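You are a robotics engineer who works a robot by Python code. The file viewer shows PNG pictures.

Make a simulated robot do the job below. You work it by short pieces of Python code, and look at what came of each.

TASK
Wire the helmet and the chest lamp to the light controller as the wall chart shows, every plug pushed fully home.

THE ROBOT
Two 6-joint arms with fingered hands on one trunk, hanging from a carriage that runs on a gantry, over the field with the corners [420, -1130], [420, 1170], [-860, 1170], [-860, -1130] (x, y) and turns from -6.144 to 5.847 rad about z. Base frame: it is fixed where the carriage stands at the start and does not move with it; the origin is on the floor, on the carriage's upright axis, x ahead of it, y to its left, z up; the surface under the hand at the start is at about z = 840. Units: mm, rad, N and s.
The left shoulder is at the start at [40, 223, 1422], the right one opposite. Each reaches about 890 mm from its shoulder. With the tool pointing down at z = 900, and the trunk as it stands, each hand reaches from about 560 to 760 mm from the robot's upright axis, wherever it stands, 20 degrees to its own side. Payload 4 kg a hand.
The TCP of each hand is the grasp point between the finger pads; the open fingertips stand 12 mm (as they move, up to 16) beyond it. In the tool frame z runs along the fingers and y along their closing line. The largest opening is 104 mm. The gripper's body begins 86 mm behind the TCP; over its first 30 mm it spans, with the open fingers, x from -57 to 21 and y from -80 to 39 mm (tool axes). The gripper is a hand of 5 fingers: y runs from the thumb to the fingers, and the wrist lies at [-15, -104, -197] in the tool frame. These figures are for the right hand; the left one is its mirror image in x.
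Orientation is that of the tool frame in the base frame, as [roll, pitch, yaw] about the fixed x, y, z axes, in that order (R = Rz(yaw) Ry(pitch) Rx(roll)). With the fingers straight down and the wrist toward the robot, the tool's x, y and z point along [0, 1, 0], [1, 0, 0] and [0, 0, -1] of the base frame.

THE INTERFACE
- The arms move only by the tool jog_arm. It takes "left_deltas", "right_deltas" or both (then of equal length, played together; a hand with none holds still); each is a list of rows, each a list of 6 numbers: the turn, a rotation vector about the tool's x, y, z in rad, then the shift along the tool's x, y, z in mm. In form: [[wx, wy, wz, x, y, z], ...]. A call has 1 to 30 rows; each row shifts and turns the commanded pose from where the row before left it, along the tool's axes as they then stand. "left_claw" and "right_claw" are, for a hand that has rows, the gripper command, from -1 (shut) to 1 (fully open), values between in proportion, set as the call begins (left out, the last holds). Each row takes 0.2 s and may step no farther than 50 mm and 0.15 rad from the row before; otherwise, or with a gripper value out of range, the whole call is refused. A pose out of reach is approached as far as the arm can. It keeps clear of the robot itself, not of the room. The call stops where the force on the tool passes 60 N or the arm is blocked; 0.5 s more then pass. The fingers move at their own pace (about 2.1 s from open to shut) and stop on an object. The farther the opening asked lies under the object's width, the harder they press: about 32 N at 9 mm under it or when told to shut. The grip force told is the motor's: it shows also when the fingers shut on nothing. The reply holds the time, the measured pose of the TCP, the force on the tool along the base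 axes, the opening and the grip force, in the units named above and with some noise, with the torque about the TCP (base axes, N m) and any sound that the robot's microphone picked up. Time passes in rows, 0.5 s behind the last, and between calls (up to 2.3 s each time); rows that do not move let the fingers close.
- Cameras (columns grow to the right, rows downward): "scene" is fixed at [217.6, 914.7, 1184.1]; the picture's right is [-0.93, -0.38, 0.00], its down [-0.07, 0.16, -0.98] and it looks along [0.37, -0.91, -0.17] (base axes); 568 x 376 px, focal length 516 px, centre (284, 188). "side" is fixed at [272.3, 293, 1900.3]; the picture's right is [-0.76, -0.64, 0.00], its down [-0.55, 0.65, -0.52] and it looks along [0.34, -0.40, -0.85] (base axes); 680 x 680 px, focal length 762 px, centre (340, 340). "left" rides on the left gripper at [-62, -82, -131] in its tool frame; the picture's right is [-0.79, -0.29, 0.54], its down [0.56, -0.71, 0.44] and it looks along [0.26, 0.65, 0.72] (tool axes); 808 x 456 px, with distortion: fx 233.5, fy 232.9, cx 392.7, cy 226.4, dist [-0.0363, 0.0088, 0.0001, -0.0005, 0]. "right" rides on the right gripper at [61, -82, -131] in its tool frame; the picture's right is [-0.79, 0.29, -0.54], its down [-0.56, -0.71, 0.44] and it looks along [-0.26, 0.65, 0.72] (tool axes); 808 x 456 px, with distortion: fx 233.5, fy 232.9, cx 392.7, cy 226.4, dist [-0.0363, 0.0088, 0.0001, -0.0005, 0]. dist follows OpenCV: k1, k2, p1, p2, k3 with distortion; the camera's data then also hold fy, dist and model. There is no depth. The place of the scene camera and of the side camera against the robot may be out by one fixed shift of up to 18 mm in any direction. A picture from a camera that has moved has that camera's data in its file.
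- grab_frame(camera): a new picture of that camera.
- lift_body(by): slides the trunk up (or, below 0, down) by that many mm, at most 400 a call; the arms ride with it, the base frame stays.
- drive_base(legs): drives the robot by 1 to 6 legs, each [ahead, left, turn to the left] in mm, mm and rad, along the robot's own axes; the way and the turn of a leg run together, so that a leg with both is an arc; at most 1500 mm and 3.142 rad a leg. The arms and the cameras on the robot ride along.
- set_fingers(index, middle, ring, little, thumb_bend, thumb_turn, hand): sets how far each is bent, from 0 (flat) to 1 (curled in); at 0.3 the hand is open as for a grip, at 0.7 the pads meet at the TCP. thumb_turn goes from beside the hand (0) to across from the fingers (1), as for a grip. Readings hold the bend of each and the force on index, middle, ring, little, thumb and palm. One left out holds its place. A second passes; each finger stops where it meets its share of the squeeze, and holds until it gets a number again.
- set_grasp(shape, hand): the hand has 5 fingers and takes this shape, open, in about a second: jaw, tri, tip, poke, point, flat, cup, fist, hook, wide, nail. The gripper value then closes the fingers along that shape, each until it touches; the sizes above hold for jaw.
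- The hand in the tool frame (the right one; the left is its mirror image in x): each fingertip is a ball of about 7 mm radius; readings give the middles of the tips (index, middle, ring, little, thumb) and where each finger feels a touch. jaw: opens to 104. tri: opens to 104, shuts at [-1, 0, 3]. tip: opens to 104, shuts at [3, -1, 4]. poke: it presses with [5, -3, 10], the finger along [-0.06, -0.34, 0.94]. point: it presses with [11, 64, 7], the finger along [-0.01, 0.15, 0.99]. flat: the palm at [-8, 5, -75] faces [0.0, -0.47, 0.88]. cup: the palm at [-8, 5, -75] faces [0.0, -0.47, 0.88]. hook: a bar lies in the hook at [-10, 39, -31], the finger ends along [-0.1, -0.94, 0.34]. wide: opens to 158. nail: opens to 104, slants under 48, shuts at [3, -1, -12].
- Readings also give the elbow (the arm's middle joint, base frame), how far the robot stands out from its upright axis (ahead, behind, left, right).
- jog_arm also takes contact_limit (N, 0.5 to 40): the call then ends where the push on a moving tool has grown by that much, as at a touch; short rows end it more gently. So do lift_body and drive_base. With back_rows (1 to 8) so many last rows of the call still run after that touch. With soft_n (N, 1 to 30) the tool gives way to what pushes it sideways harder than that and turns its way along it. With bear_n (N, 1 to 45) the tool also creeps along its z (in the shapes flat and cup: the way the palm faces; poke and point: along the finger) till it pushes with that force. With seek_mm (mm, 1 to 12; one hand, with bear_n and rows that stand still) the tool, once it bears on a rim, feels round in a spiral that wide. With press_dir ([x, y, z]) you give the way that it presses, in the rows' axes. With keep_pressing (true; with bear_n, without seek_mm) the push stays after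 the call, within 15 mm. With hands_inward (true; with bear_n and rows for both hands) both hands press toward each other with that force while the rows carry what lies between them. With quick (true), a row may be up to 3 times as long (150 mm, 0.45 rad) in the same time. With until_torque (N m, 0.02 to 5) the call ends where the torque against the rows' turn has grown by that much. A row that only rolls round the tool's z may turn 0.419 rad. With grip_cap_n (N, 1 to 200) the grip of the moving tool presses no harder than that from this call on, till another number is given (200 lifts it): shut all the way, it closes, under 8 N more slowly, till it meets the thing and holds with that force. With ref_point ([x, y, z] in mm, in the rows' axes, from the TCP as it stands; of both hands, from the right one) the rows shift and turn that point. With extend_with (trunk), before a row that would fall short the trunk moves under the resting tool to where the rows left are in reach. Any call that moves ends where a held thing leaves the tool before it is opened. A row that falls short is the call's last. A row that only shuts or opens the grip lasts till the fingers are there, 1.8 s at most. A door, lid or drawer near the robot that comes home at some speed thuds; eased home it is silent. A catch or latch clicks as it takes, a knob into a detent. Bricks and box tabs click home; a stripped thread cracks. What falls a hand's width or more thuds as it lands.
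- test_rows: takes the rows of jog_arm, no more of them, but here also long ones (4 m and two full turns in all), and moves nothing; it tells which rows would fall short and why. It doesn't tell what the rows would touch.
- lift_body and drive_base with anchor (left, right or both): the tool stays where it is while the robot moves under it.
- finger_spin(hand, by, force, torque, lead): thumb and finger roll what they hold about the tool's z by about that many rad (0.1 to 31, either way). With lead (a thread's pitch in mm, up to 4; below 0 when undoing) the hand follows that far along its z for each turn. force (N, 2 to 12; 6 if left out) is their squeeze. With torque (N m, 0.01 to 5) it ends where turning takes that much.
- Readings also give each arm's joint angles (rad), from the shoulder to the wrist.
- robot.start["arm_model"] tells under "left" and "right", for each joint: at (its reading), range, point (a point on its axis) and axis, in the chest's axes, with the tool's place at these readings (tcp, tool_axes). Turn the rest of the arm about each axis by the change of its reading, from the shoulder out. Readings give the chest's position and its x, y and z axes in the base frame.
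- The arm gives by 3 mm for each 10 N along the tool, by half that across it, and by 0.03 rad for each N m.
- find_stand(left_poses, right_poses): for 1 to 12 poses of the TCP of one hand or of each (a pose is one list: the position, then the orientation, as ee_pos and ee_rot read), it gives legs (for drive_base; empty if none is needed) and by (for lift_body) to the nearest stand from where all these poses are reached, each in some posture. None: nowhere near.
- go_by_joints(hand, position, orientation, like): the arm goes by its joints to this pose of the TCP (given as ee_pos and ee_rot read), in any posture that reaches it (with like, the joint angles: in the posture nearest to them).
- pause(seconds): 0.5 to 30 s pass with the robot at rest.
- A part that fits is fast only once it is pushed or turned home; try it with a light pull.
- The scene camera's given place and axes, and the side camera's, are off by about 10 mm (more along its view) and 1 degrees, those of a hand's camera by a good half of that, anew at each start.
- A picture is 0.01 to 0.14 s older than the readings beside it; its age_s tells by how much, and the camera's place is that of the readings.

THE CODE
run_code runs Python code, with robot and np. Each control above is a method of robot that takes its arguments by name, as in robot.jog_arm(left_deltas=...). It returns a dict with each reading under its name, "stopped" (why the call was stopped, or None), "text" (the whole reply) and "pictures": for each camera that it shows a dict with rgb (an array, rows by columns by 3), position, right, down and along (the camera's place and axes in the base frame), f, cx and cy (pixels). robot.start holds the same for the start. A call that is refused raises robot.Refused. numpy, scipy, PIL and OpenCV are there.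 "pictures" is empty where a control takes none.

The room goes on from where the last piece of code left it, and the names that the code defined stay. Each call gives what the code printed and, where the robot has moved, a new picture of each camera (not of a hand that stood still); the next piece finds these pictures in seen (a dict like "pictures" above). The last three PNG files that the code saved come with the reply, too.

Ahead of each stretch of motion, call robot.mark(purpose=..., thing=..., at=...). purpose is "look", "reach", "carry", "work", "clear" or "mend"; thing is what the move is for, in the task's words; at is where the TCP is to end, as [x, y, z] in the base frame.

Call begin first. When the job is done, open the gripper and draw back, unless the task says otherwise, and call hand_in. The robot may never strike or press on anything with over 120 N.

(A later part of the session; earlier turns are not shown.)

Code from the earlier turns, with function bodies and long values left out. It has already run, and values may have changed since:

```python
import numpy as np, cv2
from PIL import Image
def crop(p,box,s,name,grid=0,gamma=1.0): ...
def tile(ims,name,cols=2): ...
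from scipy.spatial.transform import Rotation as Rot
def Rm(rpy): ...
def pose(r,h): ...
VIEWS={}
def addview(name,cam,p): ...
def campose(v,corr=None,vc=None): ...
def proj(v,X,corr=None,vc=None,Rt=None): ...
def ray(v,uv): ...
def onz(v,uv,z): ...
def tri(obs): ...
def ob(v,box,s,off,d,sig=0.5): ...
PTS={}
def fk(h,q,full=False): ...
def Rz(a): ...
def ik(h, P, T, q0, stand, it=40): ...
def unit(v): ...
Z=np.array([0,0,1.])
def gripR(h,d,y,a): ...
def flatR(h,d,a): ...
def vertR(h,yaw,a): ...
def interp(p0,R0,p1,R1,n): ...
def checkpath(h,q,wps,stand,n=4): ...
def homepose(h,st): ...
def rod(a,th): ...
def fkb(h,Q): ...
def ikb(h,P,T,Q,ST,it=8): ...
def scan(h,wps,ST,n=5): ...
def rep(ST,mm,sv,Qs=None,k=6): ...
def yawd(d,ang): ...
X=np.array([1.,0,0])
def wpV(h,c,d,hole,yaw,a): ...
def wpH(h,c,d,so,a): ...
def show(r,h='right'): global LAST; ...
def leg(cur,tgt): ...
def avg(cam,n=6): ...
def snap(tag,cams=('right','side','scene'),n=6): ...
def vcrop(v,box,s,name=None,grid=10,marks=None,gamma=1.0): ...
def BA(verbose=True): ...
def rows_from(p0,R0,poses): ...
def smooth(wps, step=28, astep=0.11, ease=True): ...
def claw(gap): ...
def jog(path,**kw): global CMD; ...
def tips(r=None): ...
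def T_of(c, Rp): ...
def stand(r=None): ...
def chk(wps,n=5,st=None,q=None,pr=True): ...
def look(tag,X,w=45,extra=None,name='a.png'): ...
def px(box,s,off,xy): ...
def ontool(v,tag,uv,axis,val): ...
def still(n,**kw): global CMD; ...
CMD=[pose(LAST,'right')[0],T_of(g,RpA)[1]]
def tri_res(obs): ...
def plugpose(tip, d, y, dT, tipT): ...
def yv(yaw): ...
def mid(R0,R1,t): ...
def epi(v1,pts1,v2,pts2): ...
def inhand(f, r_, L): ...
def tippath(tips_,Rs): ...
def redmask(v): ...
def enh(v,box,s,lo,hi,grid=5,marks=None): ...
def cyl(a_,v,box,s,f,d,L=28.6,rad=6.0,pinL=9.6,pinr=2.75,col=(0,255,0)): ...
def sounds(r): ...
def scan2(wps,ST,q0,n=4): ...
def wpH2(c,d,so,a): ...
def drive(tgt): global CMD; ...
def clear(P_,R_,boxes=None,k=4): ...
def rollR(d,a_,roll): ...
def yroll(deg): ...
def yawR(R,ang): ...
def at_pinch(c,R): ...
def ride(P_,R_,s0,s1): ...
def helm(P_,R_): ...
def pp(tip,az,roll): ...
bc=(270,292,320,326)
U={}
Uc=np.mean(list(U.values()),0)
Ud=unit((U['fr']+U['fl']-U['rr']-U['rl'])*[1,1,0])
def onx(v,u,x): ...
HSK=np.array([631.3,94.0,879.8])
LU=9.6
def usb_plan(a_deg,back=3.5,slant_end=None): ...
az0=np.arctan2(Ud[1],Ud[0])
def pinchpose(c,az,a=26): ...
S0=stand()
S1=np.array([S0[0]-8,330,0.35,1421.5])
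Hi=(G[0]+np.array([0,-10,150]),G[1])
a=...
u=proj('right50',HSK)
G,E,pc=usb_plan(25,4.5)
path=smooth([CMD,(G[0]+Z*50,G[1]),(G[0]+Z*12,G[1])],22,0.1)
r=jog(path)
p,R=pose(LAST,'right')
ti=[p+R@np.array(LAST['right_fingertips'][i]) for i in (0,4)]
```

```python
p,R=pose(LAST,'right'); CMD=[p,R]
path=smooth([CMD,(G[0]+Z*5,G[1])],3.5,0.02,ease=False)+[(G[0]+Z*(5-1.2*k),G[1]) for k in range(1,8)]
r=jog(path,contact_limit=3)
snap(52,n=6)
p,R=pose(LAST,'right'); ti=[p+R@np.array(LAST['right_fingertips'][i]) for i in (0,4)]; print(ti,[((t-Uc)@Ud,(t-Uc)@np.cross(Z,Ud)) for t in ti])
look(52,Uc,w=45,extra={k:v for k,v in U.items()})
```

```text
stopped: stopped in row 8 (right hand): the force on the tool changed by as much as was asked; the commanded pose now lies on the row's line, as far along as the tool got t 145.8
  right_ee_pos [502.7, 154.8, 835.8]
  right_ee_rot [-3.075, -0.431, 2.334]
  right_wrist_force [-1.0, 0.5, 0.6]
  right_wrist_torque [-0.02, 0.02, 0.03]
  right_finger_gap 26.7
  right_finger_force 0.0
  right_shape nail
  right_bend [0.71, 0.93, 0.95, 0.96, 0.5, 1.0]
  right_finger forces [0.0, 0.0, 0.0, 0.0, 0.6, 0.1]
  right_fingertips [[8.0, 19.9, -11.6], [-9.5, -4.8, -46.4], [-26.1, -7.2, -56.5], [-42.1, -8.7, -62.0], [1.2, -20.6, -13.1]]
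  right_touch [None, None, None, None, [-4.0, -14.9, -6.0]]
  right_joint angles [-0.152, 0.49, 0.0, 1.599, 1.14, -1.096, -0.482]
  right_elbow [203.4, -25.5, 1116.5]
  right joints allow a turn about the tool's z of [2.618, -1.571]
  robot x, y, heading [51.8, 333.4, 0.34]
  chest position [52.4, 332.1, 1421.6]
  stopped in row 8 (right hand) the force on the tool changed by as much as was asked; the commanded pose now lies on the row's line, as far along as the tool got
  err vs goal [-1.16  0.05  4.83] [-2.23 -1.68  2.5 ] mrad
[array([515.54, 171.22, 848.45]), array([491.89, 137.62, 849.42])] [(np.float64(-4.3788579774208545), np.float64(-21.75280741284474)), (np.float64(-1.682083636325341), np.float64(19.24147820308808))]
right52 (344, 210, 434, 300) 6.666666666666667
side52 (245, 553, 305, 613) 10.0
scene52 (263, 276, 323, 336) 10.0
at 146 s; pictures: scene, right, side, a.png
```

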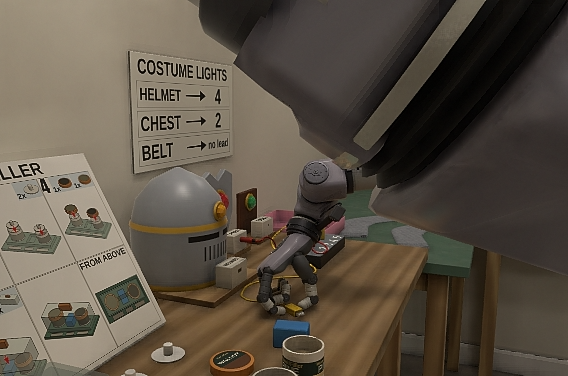

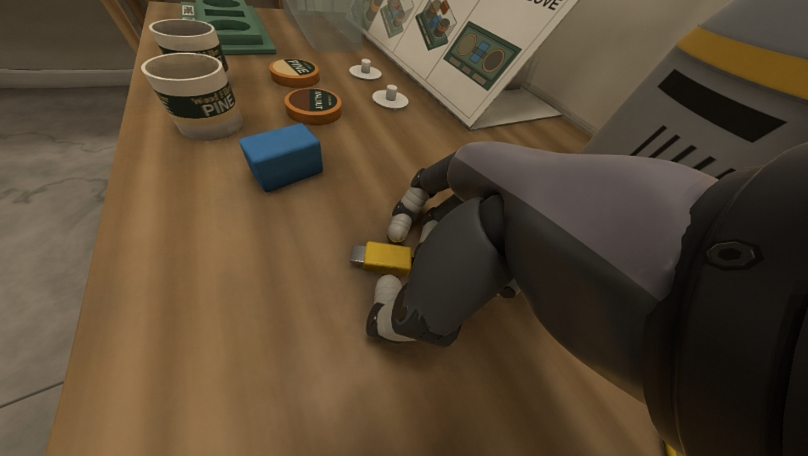

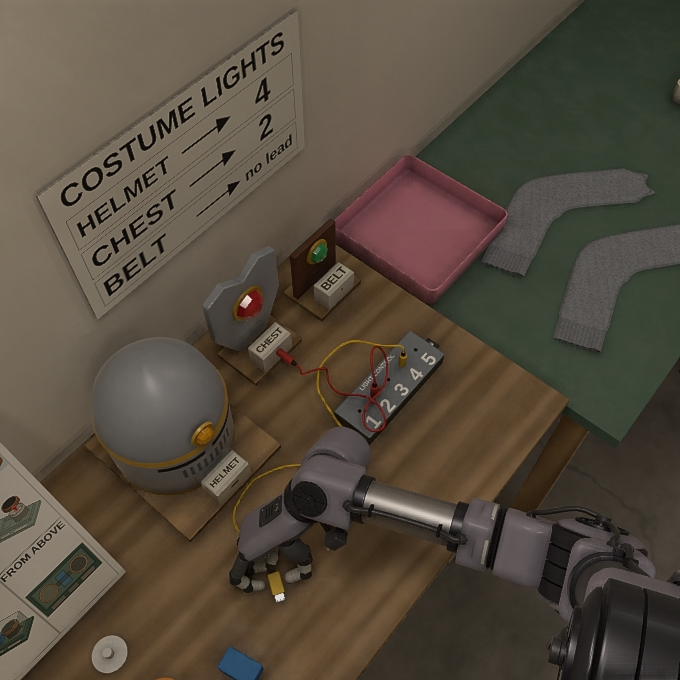

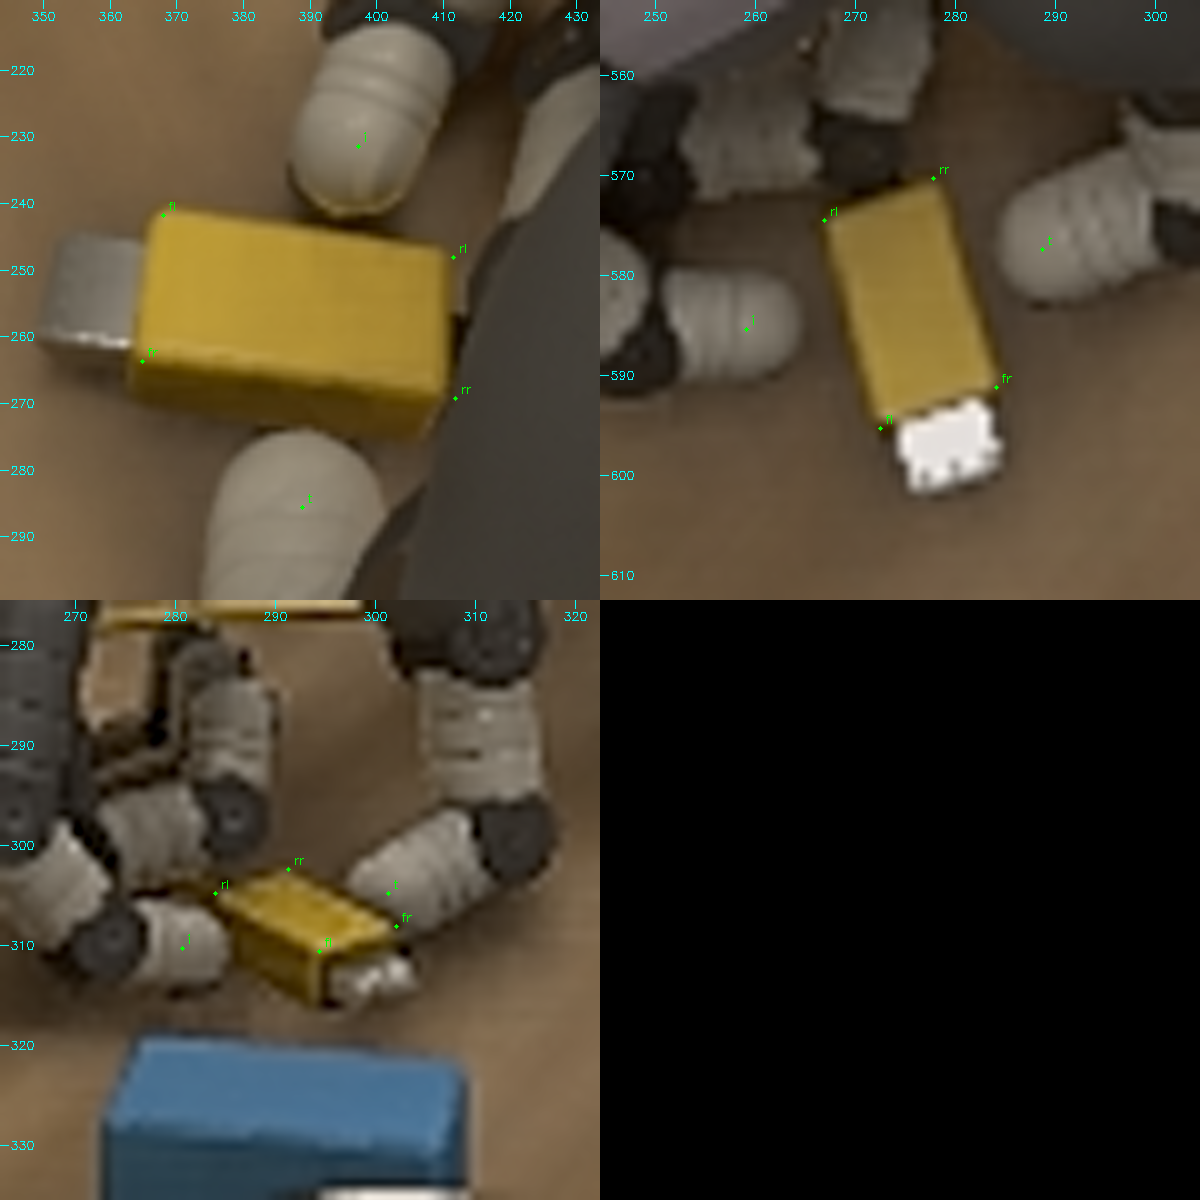

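```python
r=still(4,right_claw=-1,grip_cap_n=8,bear_n=3,press_dir=(CMD[1].T@-Z).tolist())
snap(53,n=4)
look(53,Uc,w=45,extra={k:v for k,v in U.items()})
```

```text
stopped: None t 148.1
  right_ee_pos [503.1, 154.0, 834.8]
  right_ee_rot [-3.075, -0.431, 2.334]
  right_wrist_force [-1.9, -0.4, 3.0]
  right_mean force [-0.88, -0.38, 3.52]
  right_wrist_torque [-0.01, 0.01, -0.05]
  right_finger_gap 12.6
  right_finger_force 8.0
  right_shape nail
  right_bend [0.74, 1.0, 1.0, 1.0, 0.5, 1.0]
  right_finger forces [6.6, 0.1, 0.0, 0.0, 9.3, 0.0]
  right_fingertips [[7.3, 10.5, -11.8], [-10.2, -3.1, -57.8], [-27.4, -5.7, -64.7], [-43.4, -7.3, -69.9], [1.3, -15.5, -13.7]]
  right_touch [[4.1, 5.6, -9.6], None, None, None, [2.0, -11.3, -10.0]]
  right_joint angles [-0.15, 0.49, 0.0, 1.595, 1.14, -1.096, -0.485]
  right_elbow [201.3, -23.8, 1117.8]
  right joints allow a turn about the tool's z of [2.618, -1.396]
  robot x, y, heading [51.8, 333.4, 0.34]
  chest position [52.4, 332.1, 1421.6]
right53 (344, 209, 434, 299) 6.666666666666667
side53 (245, 553, 305, 613) 10.0
scene53 (263, 276, 323, 336) 10.0
at 148 s; pictures: scene, right, side, a.png
```

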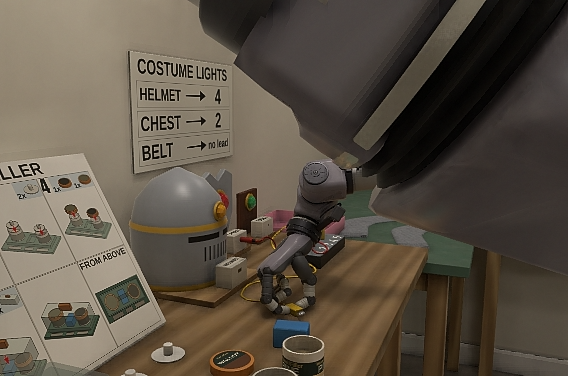

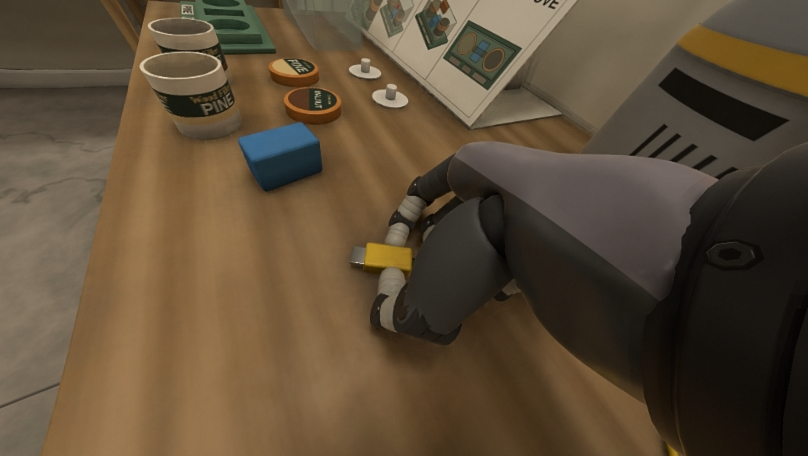

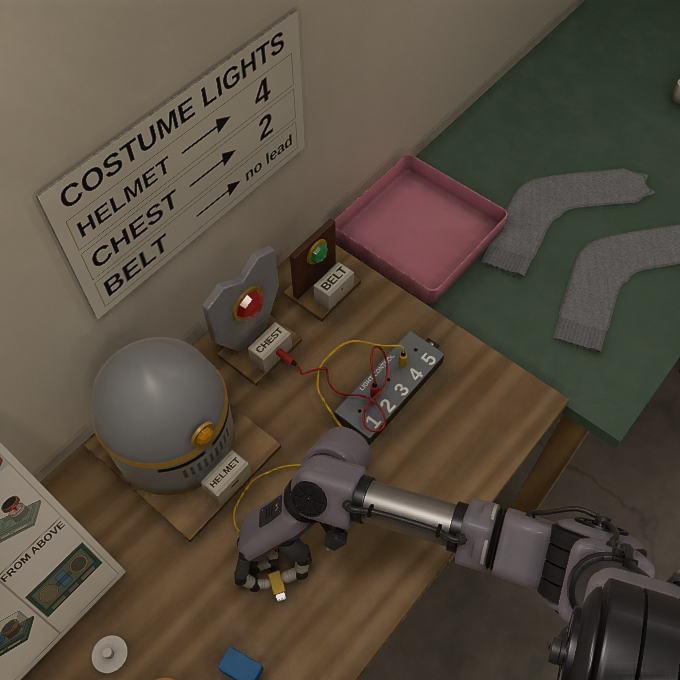

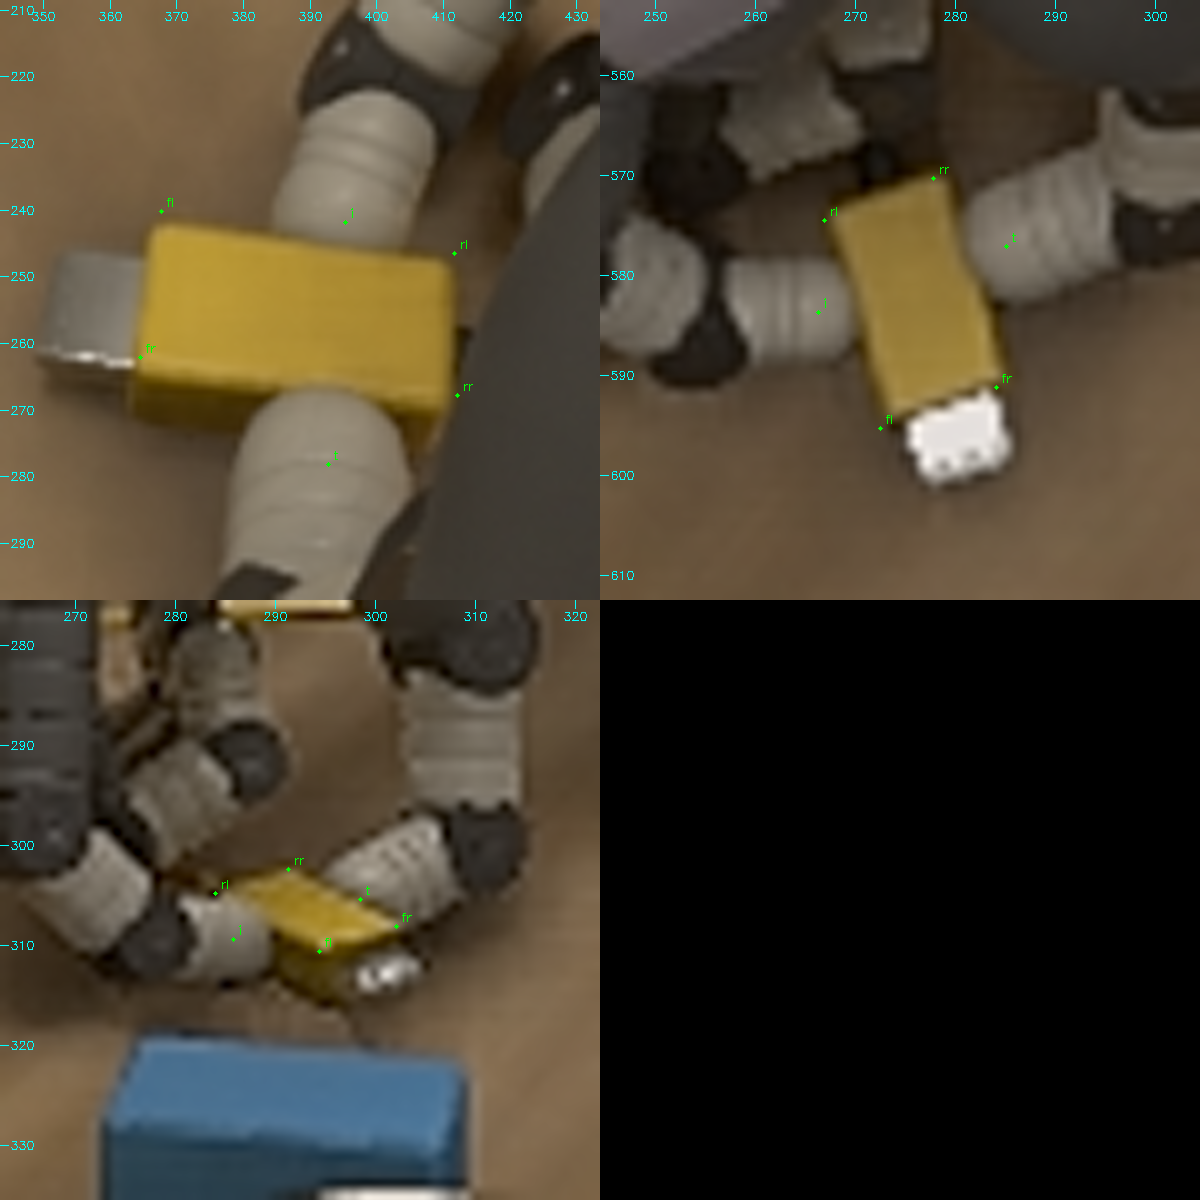

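```python
robot.mark(purpose='carry',thing='USB plug of the yellow helmet lead',at=E[0].tolist())
P0,R0=CMD
r=jog([(P0+Z*s,R0) for s in (2,5,10,17,25,33,39,42)])
snap(54,n=8)
look(54,Uc+Z*41,w=45,extra={k:v+Z*41 for k,v in U.items()})
```

```text
stopped: None t 150.9
  right_ee_pos [503.7, 155.2, 876.0]
  right_ee_rot [-3.076, -0.432, 2.335]
  right_wrist_force [-0.4, 0.3, -0.4]
  right_wrist_torque [-0.01, -0.01, 0.01]
  right_finger_gap 12.1
  right_finger_force 3.6
  right_shape nail
  right_bend [0.74, 0.98, 1.0, 1.0, 0.5, 1.0]
  right_finger forces [2.6, 0.1, 0.0, 0.0, 2.6, 0.1]
  right_fingertips [[7.3, 10.5, -11.8], [-10.1, -4.1, -54.9], [-27.3, -5.9, -62.3], [-41.7, -7.6, -67.6], [0.3, -17.5, -13.3]]
  right_touch [[6.1, 5.9, -12.8], None, None, None, [2.3, -10.2, -13.3]]
  right_joint angles [-0.195, 0.562, 0.0, 1.747, 1.152, -1.115, -0.356]
  right_elbow [199.9, -46.7, 1129.9]
  right joints allow a turn about the tool's z of [2.269, -1.396]
  robot x, y, heading [51.8, 333.4, 0.34]
  chest position [51.6, 330.8, 1421.9]
  err vs goal [ 0.6  1.2 -0.8] [1.35 0.04 0.58] mrad
right54 (343, 215, 433, 305) 6.666666666666667
side54 (243, 545, 303, 605) 10.0
scene54 (263, 253, 323, 313) 10.0
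at 151 s; pictures: scene, right, side, a.png
```

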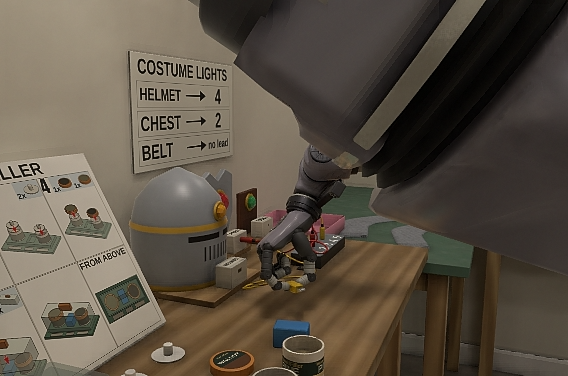

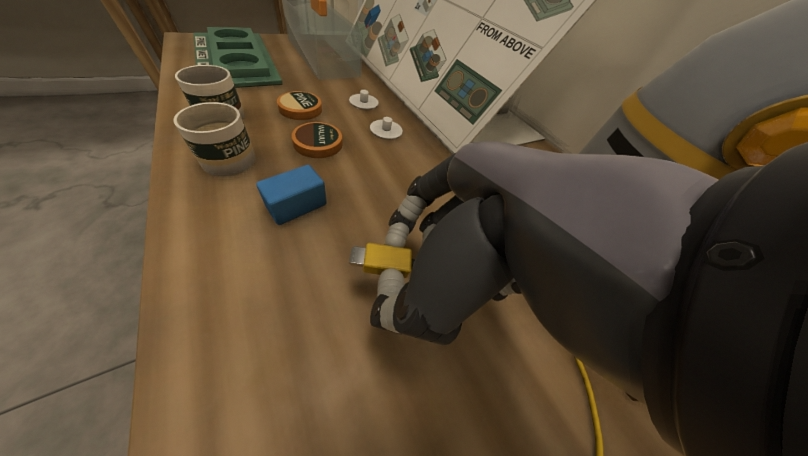

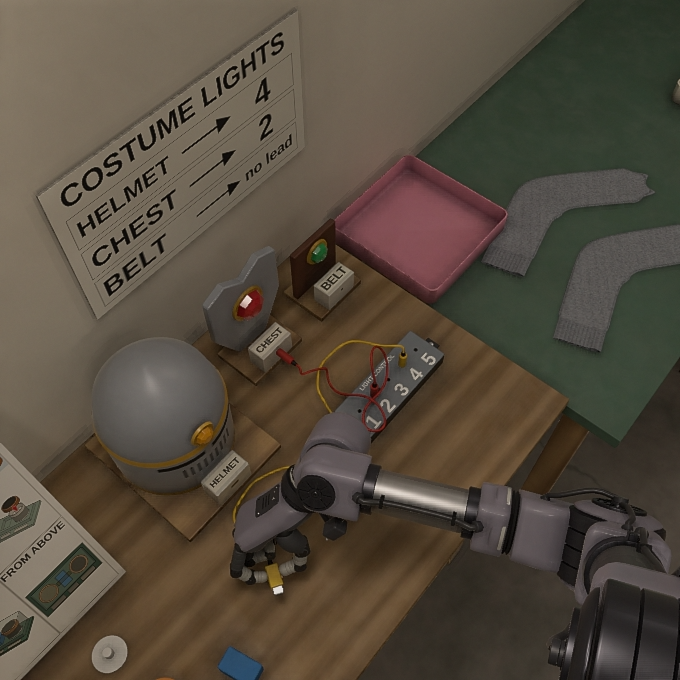

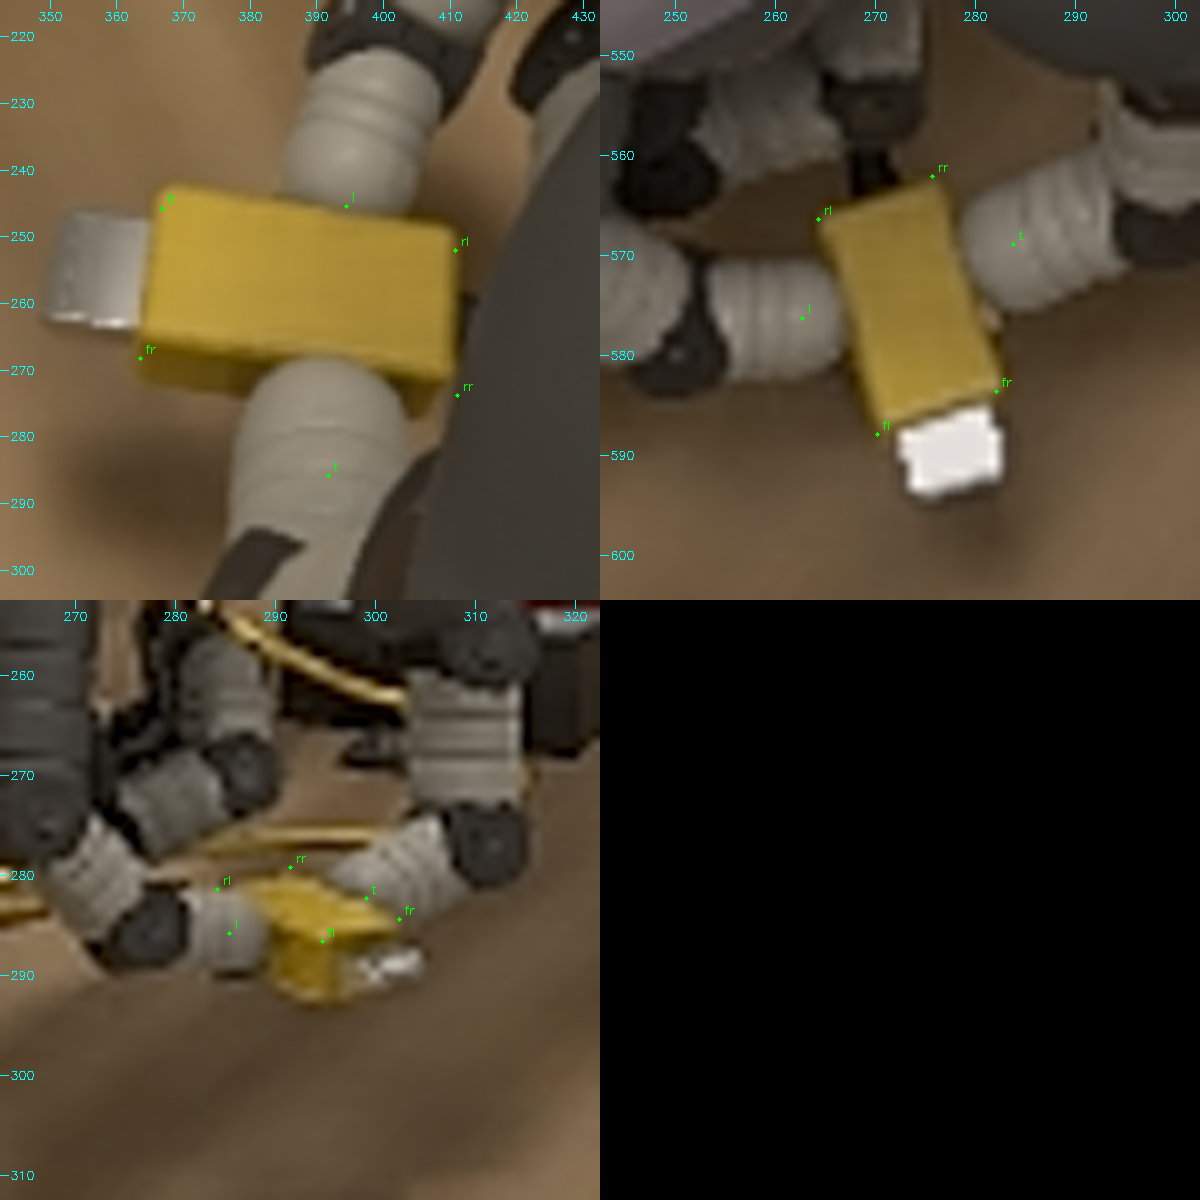

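```python
from scipy.optimize import least_squares
# plug frame: origin at the middle of the body's front face, x along the shell, y left, z up
BL,BW,BH,SW,SH=29.0,16.0,11.5,12.4,4.8
def cn(k):
    d={'f':0,'r':-BL,'s':LU,'b':0}[k[0]]; shell=k[0] in 'sb'
    y={'L':1,'R':-1}[k[1]]*((SW if shell else BW)/2); z={'t':1,'b':-1}[k[2]]*((SH if shell else BH)/2)
    return np.array([d,y,z])
def fitU(obs,p0,R0,freev=(),prior=1.2):
    def res(x):
        R=Rot.from_rotvec(x[3:6]).as_matrix()@R0; p=p0+x[:3]; o=[]
        for v,k,u,sg in obs:
            sh=x[6+3*freev.index(v):9+3*freev.index(v)] if v in freev else 0
            o+=list((proj(v,p+R@cn(k)+sh)-u)/sg)
        return np.r_[o,x[6:]/prior]
    s=least_squares(res,np.zeros(6+3*len(freev))); x=s.x
    C=np.linalg.inv(s.jac.T@s.jac)
    R=Rot.from_rotvec(x[3:6]).as_matrix()@R0
    print('p',p0+x[:3],'rpy deg',np.degrees(Rot.from_matrix(R).as_euler('xyz')),'sh',x[6:],'rms',np.sqrt(np.mean(s.fun**2)).round(2),'sd',np.sqrt(np.diag(C))[:3],np.degrees(np.sqrt(np.diag(C))[3:6]))
    return p0+x[:3],R
def drawU(a_,v,box,s,p,R,col=(0,255,0)):
    for f,r_ in (('f','r'),('s','b')):
        for e in [f,r_]:
            P_=np.array([p+R@cn(e+q) for q in ('Lt','Rt','Rb','Lb')]); cv2.polylines(a_,[((proj(v,P_)-box[:2])*s).astype(np.int32)],True,col,1)
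        for q in ('Lt','Rt','Rb','Lb'):
            P_=np.array([p+R@cn(f+q),p+R@cn(r_+q)]); cv2.polylines(a_,[((proj(v,P_)-box[:2])*s).astype(np.int32)],False,col,1)
    return a_
s6=600/90
def O(v,box,s,off,d,sg=0.4): return [(v,k,px(box,s,off,xy),sg) for k,xy in d.items()]
o52=O('right52',(344,210),s6,(0,0),{'fRt':(151,207),'rRt':(451,248),'rLt':(449,393),'fLt':(131,357),'fLb':(126,399),'rLb':(432,438),'sRt':(62,230),'sLt':(38,332)})
o52+=O('side52',(245,553),10,(600,0),{'rRt':(822,220),'rLt':(938,180),'fLt':(996,388),'fRt':(880,428),'sRt':(912,497),'sLt':(1004,466)})
o52+=O('scene47',bc,17,(850,0),{'rRt':(1100,228),'rLt':(1215,185),'fLt':(1402,283),'fRt':(1275,326),'fRb':(1277,425),'rRb':(1103,332)})
p52,R52=fitU(o52,Uc+Ud*14.5-Z*5.75,Rz(az0),('right52',))
o54=O('right54',(343,215),s6,(0,0),{'fRt':(159,183),'rRt':(459,228),'rLt':(454,378),'fLt':(137,339),'fLb':(132,378),'sRt':(67,207),'sLt':(43,317)})
o54+=O('side54',(243,545),10,(600,0),{'rRt':(822,215),'rLt':(942,177),'fLt':(1001,388),'fRt':(884,430),'sRt':(910,499),'sLt':(1006,470)})
o54+=O('scene54',(263,253),10,(0,600),{'rLt':(302,873),'fLt':(405,922),'fRt':(328,943),'fRb':(325,1003)})
p54,R54=fitU(o54,p52+Z*41,R52,('right54',))
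a=drawU(enh('right54',(340,230,420,290),11,0,220,10),'right54',np.array((340,230)),11,p54+[0,0,0],R54)
b=drawU(enh('scene54',(280,270,312,298),24,0,220,5),'scene54',np.array((280,270)),24,p54,R54)
tile([a,b],'a.png')
```

```text
p [488.13 162.5  845.84] rpy deg [ -0.69   1.09 148.63] sh [-0.26  0.75  0.57] rms 1.19 sd [0.21 0.23 0.36] [0.94 0.73 0.37]
p [488.11 162.01 886.5 ] rpy deg [ -3.52   0.5  148.17] sh [1.01 2.6  0.87] rms 1.05 sd [0.21 0.23 0.37] [1.07 0.95 0.41]
at 151 s; pictures: a.png
```

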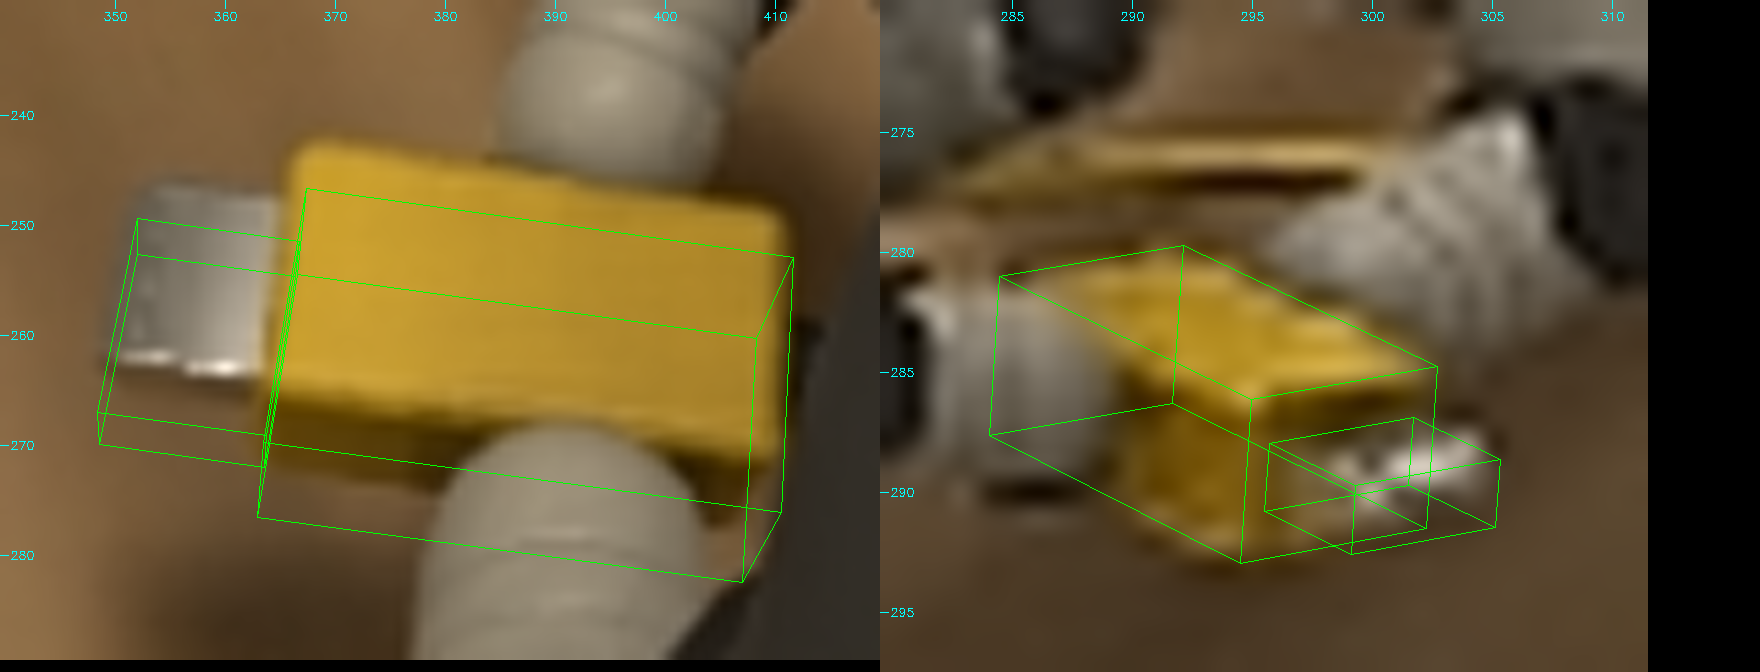

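```python
def rpy(a,b,c): return Rot.from_euler('xyz',[a,b,c],degrees=True).as_matrix()
def setU(p,R):
    global UP,UR
    UP=CMD[1].T@(np.array(p)-CMD[0]); UR=CMD[1].T@R
def upose(p,R=np.eye(3)):
    Rt=R@UR.T; return (np.array(p,float)-Rt@UP,Rt)
setU(p54,rpy(-2.8,-0.4,148.2))
def upin(c,az,roll=0): R=rpy(roll,0,az); return upose(np.array(c,float)+R@X*18,R)
Hov=upose(HSK-X*(LU+13)+Z*1.0); Seat=upose(HSK)
wps=[CMD,upin([508,143,897],112,-2),upin([530,118,897],62,-1),upin([566,99,888],14),Hov]
chk(wps[1:]+[Seat,(Seat[0]+X*10,Seat[1])])
path=smooth(wps,18,0.11); print(len(path))
print(min(clear(*p)[0] for p in path),min(helm(*p) for p in path),clear(*Seat),helm(*Seat))
print(robot.test_rows(right_deltas=rows_from(CMD[0],CMD[1],path+[(Seat[0]+X*10,Seat[1])]))['text'][:300])
```

```text
[-0.4   0.48  0.    1.94  0.61 -0.82  0.43] marg 0.58 sv 0.34 err 0.000 elbow [ 130.  -46. 1129.] wrist [ 433.   37. 1068.] cam [ 438.  135. 1037.]
[-0.37  0.18  0.    1.88 -0.26 -0.95  1.42] marg 0.57 sv 0.38 err 0.000 elbow [  95.   45. 1095.] wrist [ 403.  106. 1070.] cam [ 481.  165. 1039.]
[-0.09  0.02  0.    1.59 -0.63 -1.38  2.14] marg 0.42 sv 0.40 err 0.000 elbow [ 165.  127. 1077.] wrist [ 472.  182. 1063.] cam [ 569.  165. 1031.]
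[ 0.06  0.02  0.    1.41 -0.64 -1.49  2.36] marg 0.42 sv 0.45 err 0.000 elbow [ 213.  143. 1080.] wrist [ 520.  197. 1056.] cam [ 610.  157. 1024.]
[ 0.12  0.04  0.    1.33 -0.62 -1.48  2.36] marg 0.43 sv 0.44 err 0.000 elbow [ 235.  145. 1084.] wrist [ 543.  197. 1055.] cam [ 632.  157. 1023.]
[ 0.15  0.04  0.    1.29 -0.62 -1.47  2.36] marg 0.44 sv 0.43 err 0.000 elbow [ 245.  146. 1087.] wrist [ 553.  197. 1055.] cam [ 642.  157. 1023.]
26
(30.6, 'tI', 'hbox') (65.0, 'tI') [(8.2, 'tI', 'hbox'), (17.6, 'iD', 'hbox'), (25.8, 'tM', 'hbox'), (29.5, 'mD', 'hbox')] (43.1, 'tI')
every row is in reach
right fingertips at the last pose, as now bent (base frame): [[623.0, 82.0, 882.0], [594.0, 100.0, 916.0], [577.0, 107.0, 916.0], [561.0, 112.0, 915.0], [623.0, 111.0, 883.0]]
at 151 s; pictures: scene, side
```

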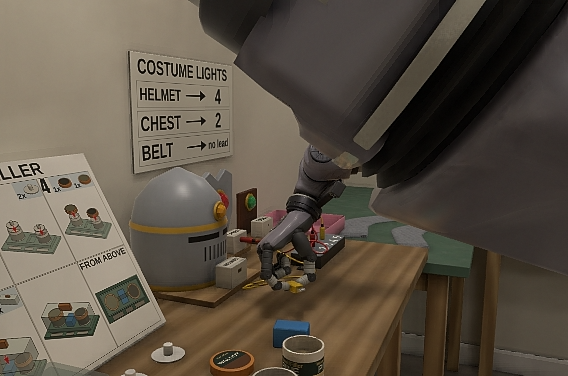

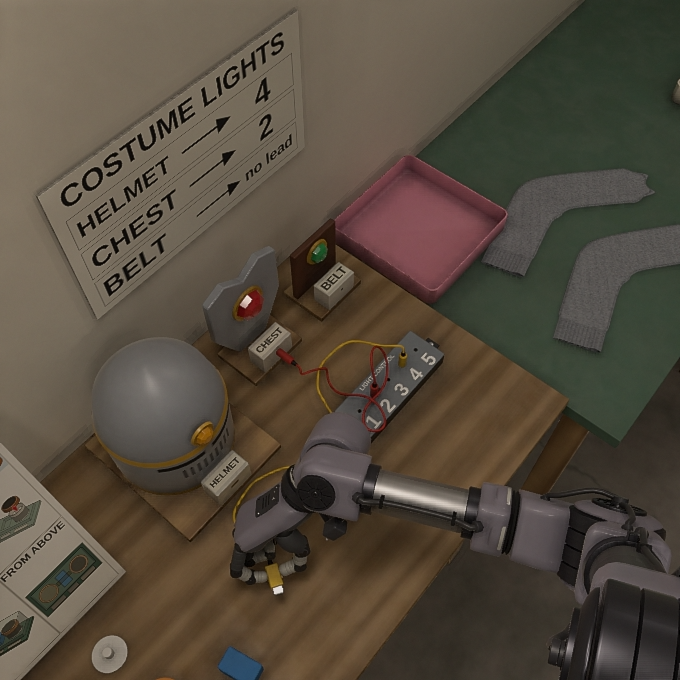

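```python
r=jog(path)
snap(55,n=10)
pU=CMD[0]+CMD[1]@UP; RU=CMD[1]@UR
def ulook(tag,p,R,draw=True):
    ims=[]; global UB
    UB={}
    for cam,w,h,s in [('right',55,36,8),('side',27,18,16),('scene',22,14,20)]:
        v=cam+str(tag); u=proj(v,p+X*2); b=(int(u[0])-w,int(u[1])-h,int(u[0])+w,int(u[1])+h); UB[cam]=(b,s)
        ims.append(enh(v,b,s,0,210,10 if cam=='right' else 5,{'Hs':HSK}))
        ims.append(drawU(ims[-1].copy(),v,np.array(b[:2]),s,p,R))
    tile(ims,'a.png'); print(UB,[i.shape for i in ims])
ulook(55,pU,RU)
```

```text
stopped: None t 156.4
  right_ee_pos [592.3, 94.7, 870.5]
  right_ee_rot [-3.03, -0.41, -0.268]
  right_wrist_force [0.5, 0.4, -0.4]
  right_wrist_torque [0.01, 0.03, -0.01]
  right_finger_gap 12.4
  right_finger_force 3.3
  right_shape nail
  right_bend [0.74, 0.98, 0.99, 1.0, 0.5, 1.0]
  right_finger forces [3.3, 0.0, 0.1, 0.0, 3.3, 0.0]
  right_fingertips [[7.3, 10.5, -11.8], [-10.1, -2.5, -55.6], [-27.3, -5.9, -62.3], [-41.7, -7.6, -67.6], [0.2, -16.6, -12.8]]
  right_touch [[6.0, 6.1, -12.0], None, None, None, [1.9, -11.0, -12.9]]
  right_joint angles [0.056, 0.023, 0.0, 1.41, -0.641, -1.496, 2.353]
  right_elbow [214.9, 147.6, 1077.0]
  right joints allow a turn about the tool's z of [0.698, -1.92]
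  robot x, y, heading [51.8, 333.4, 0.34]
  chest position [51.8, 330.8, 1421.9]
  err vs goal [ 0.63  1.33 -0.68] [-3.76  2.67  2.86] mrad
{'right': ((307, 219, 417, 291), 8), 'side': ((218, 474, 272, 510), 16), 'scene': ((227, 256, 271, 284), 20)} [(576, 880, 3), (576, 880, 3), (576, 864, 3), (576, 864, 3), (560, 880, 3), (560, 880, 3)]
at 156 s; pictures: scene, right, side, a.png
```

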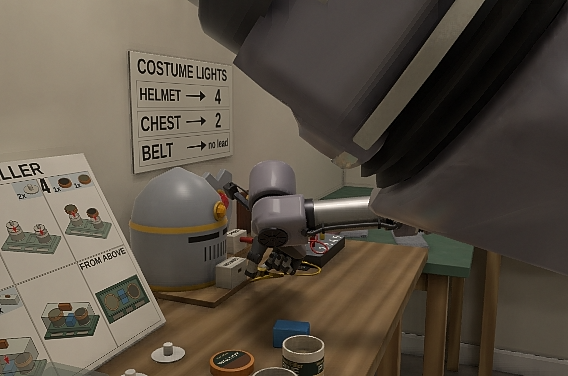

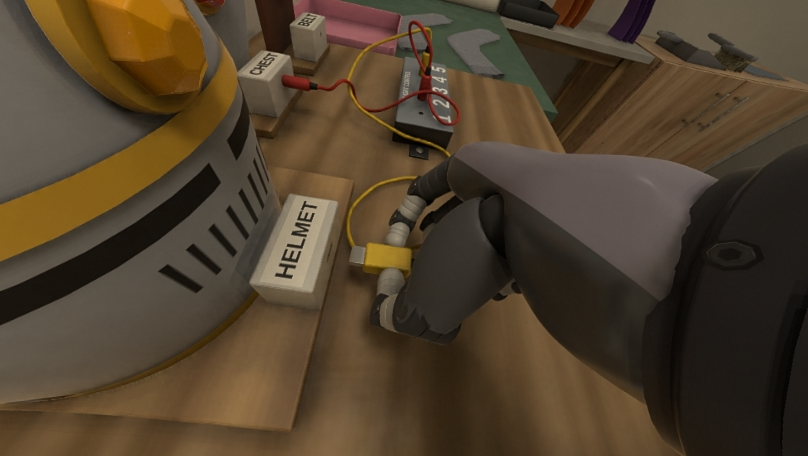

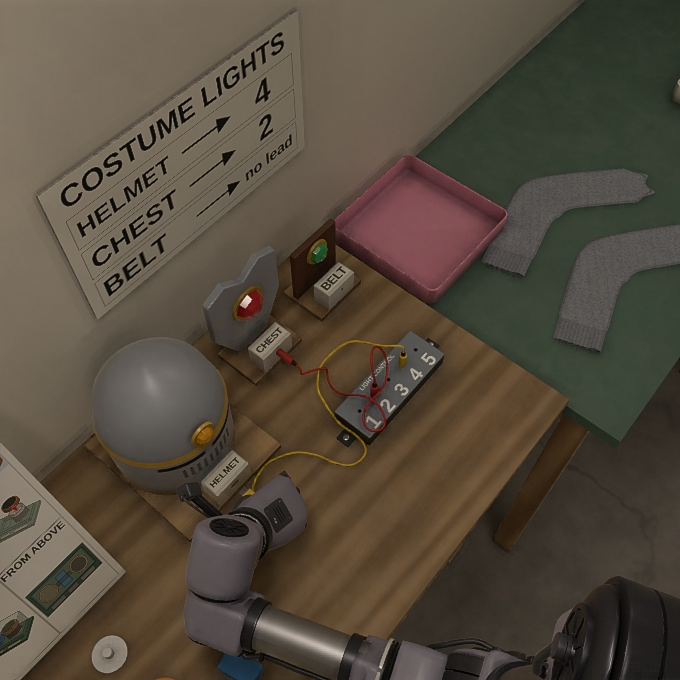

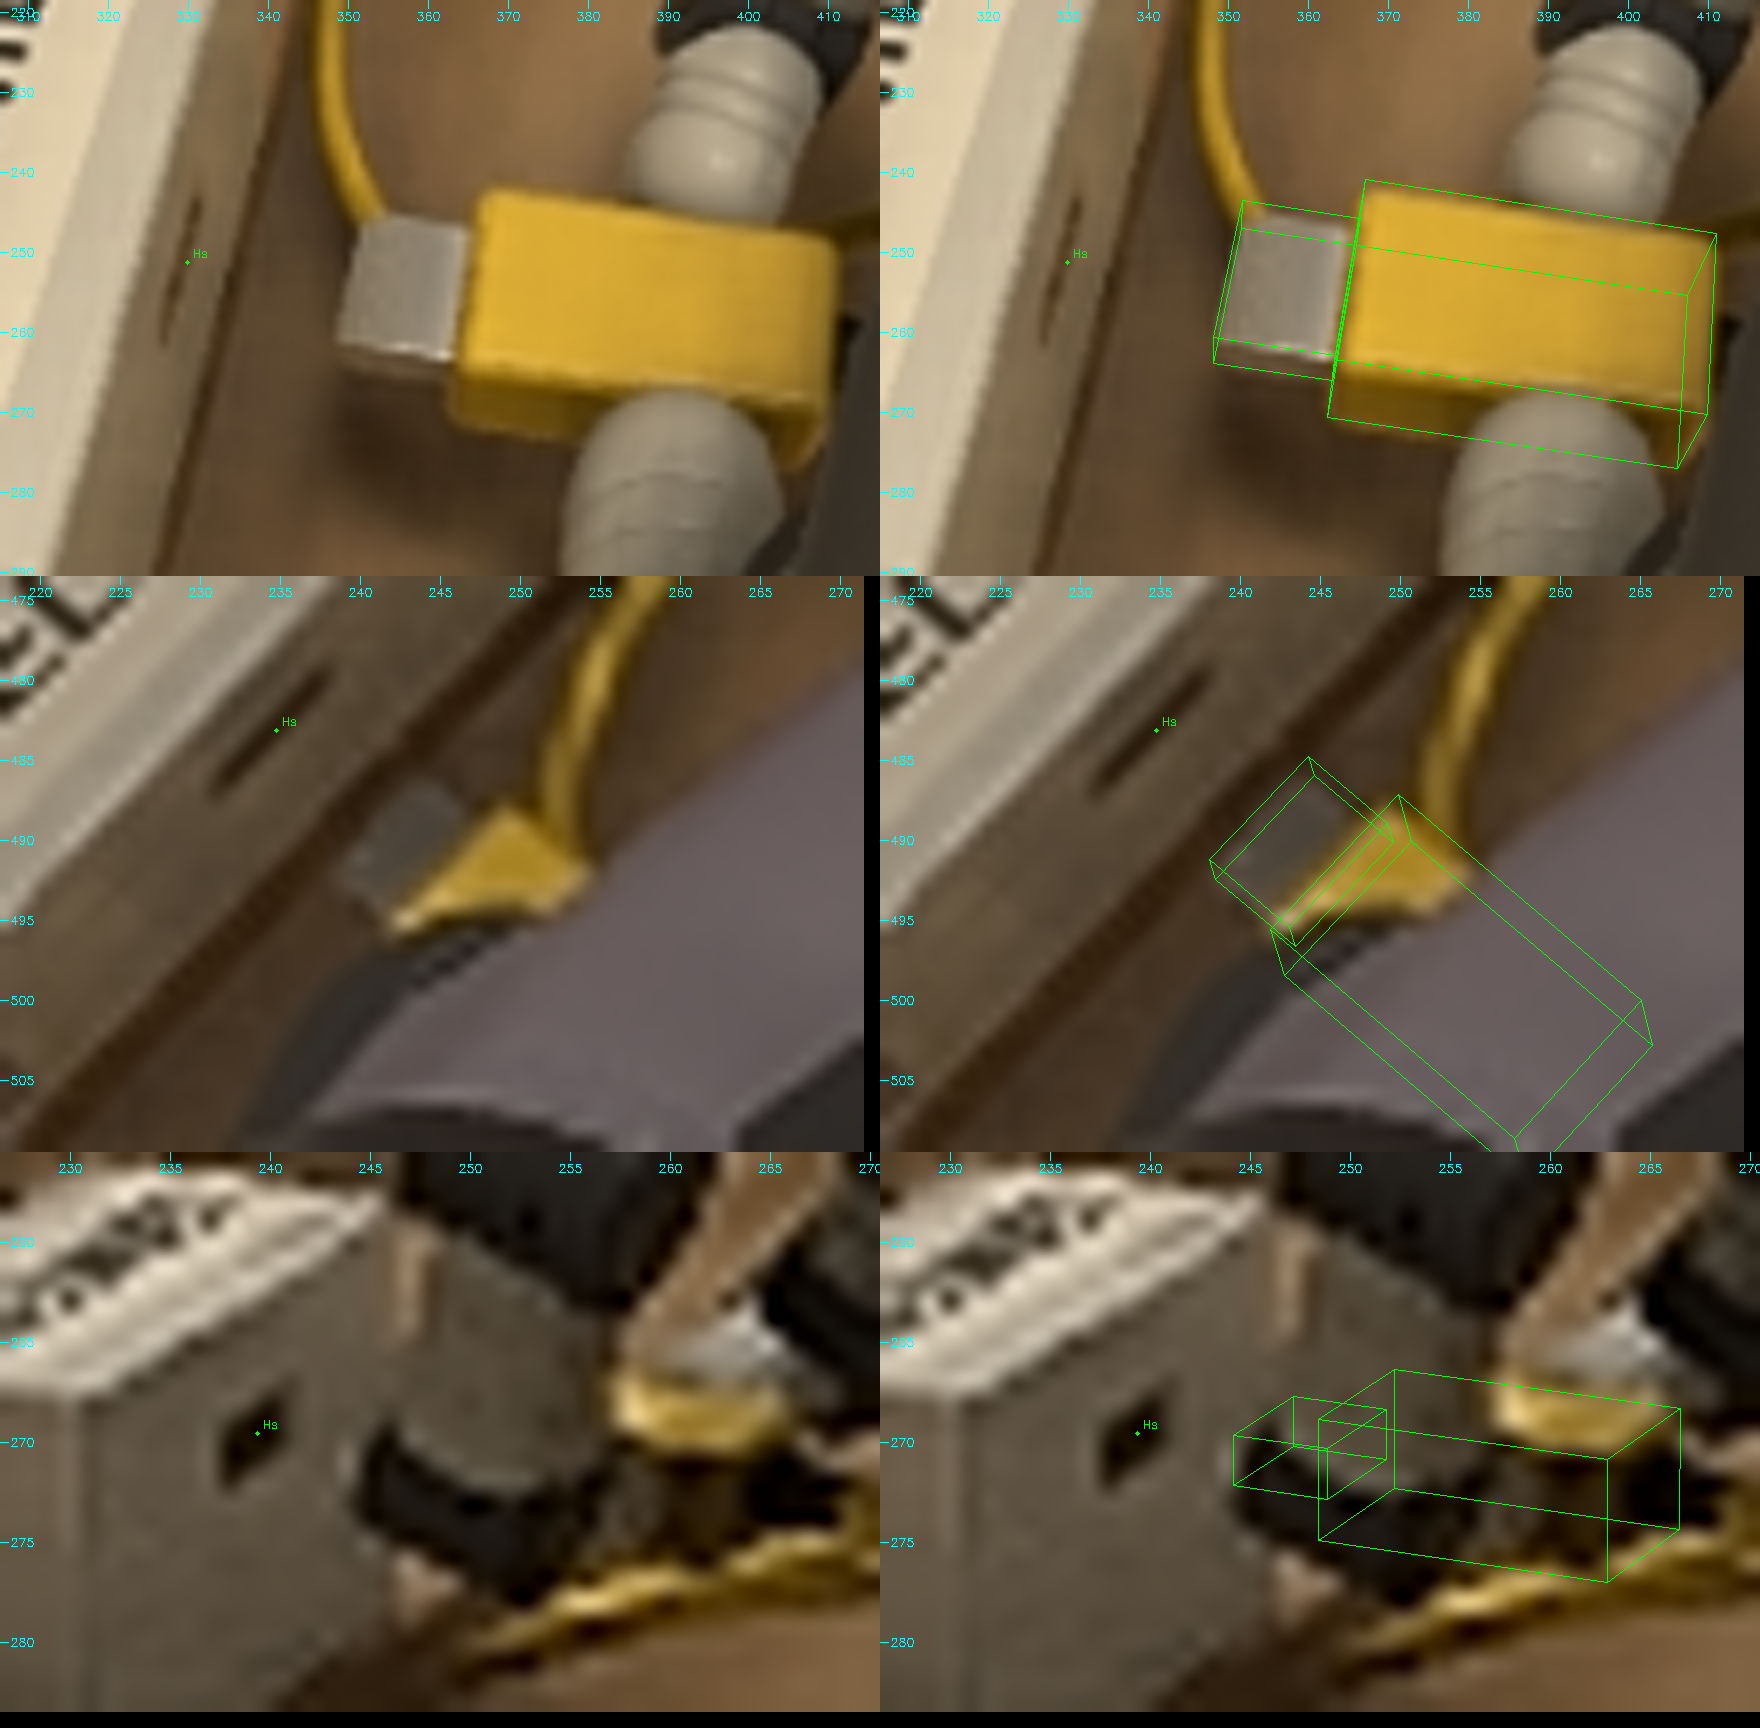

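```python
def Orel(tag,cam,off,slot,d,sg=0.4):
    b,s=UB[cam]; v=cam+str(tag); sh=proj(v,HSK)-px(b,s,off,slot); print(cam,'slot offset',sh)
    return [(v,k,px(b,s,off,xy)+sh,sg) for k,xy in d.items()]
o=Orel(55,'right',(0,0),(181,271),{'fRt':(483,185),'rRt':(840,240),'rLt':(827,411),'fLt':(456,367),'fLb':(447,419),'rLb':(805,472),'sRt':(366,209),'sLt':(336,341)})
o+=Orel(55,'side',(0,576),(272,731),{'fRt':(510,800),'fLt':(385,932),'sRt':(417,770),'sLt':(329,868)})
o+=Orel(55,'scene',(0,1152),(255,1438),{'rRt':(796,1410),'rLt':(728,1458)},0.35)
p55,R55=fitU(o,pU,RU); print(pU,p55+R55@X*LU-HSK)
print([ (v,k,np.round(proj(v,p55+R55@cn(k))-u,1).tolist()) for v,k,u,_ in o])
c=enh('right55',(240,185,350,320),8,10,230,10,{k:PTS[k] for k in ['Hfl','Hfr','Hbl','Hbr','Hfl0','Hfr0']}); Image.fromarray(c).save('b.png')
```

```text
right slot offset [ 0.79 -1.12]
side slot offset [ 0.3  -0.01]
scene slot offset [ 0.14 -0.22]
p [608.15  93.96 881.37] rpy deg [0.29 0.65 0.34] sh [] rms 0.98 sd [0.09 0.22 0.44] [1.09 0.87 0.46]
[608.7  94.  880.8] [-13.55   0.02   1.46]
[('right55', 'fRt', [0.3, 0.0]), ('right55', 'rRt', [-0.3, -0.5]), ('right55', 'rLt', [0.5, 0.7]), ('right55', 'fLt', [-0.0, -0.3]), ('right55', 'fLb', [0.3, 0.7]), ('right55', 'rLb', [-0.5, 0.1]), ('right55', 'sRt', [-0.5, -0.2]), ('right55', 'sLt', [-0.2, 0.5]), ('side55', 'fRt', [0.4, -0.3]), ('side55', 'fLt', [0.3, -0.1]), ('side55', 'sRt', [0.6, -0.7]), ('side55', 'sLt', [-0.0, -0.4]), ('scene55', 'rRt', [0.3, -0.3]), ('scene55', 'rLt', [0.2, -0.2])]
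at 156 s; pictures: b.png
```

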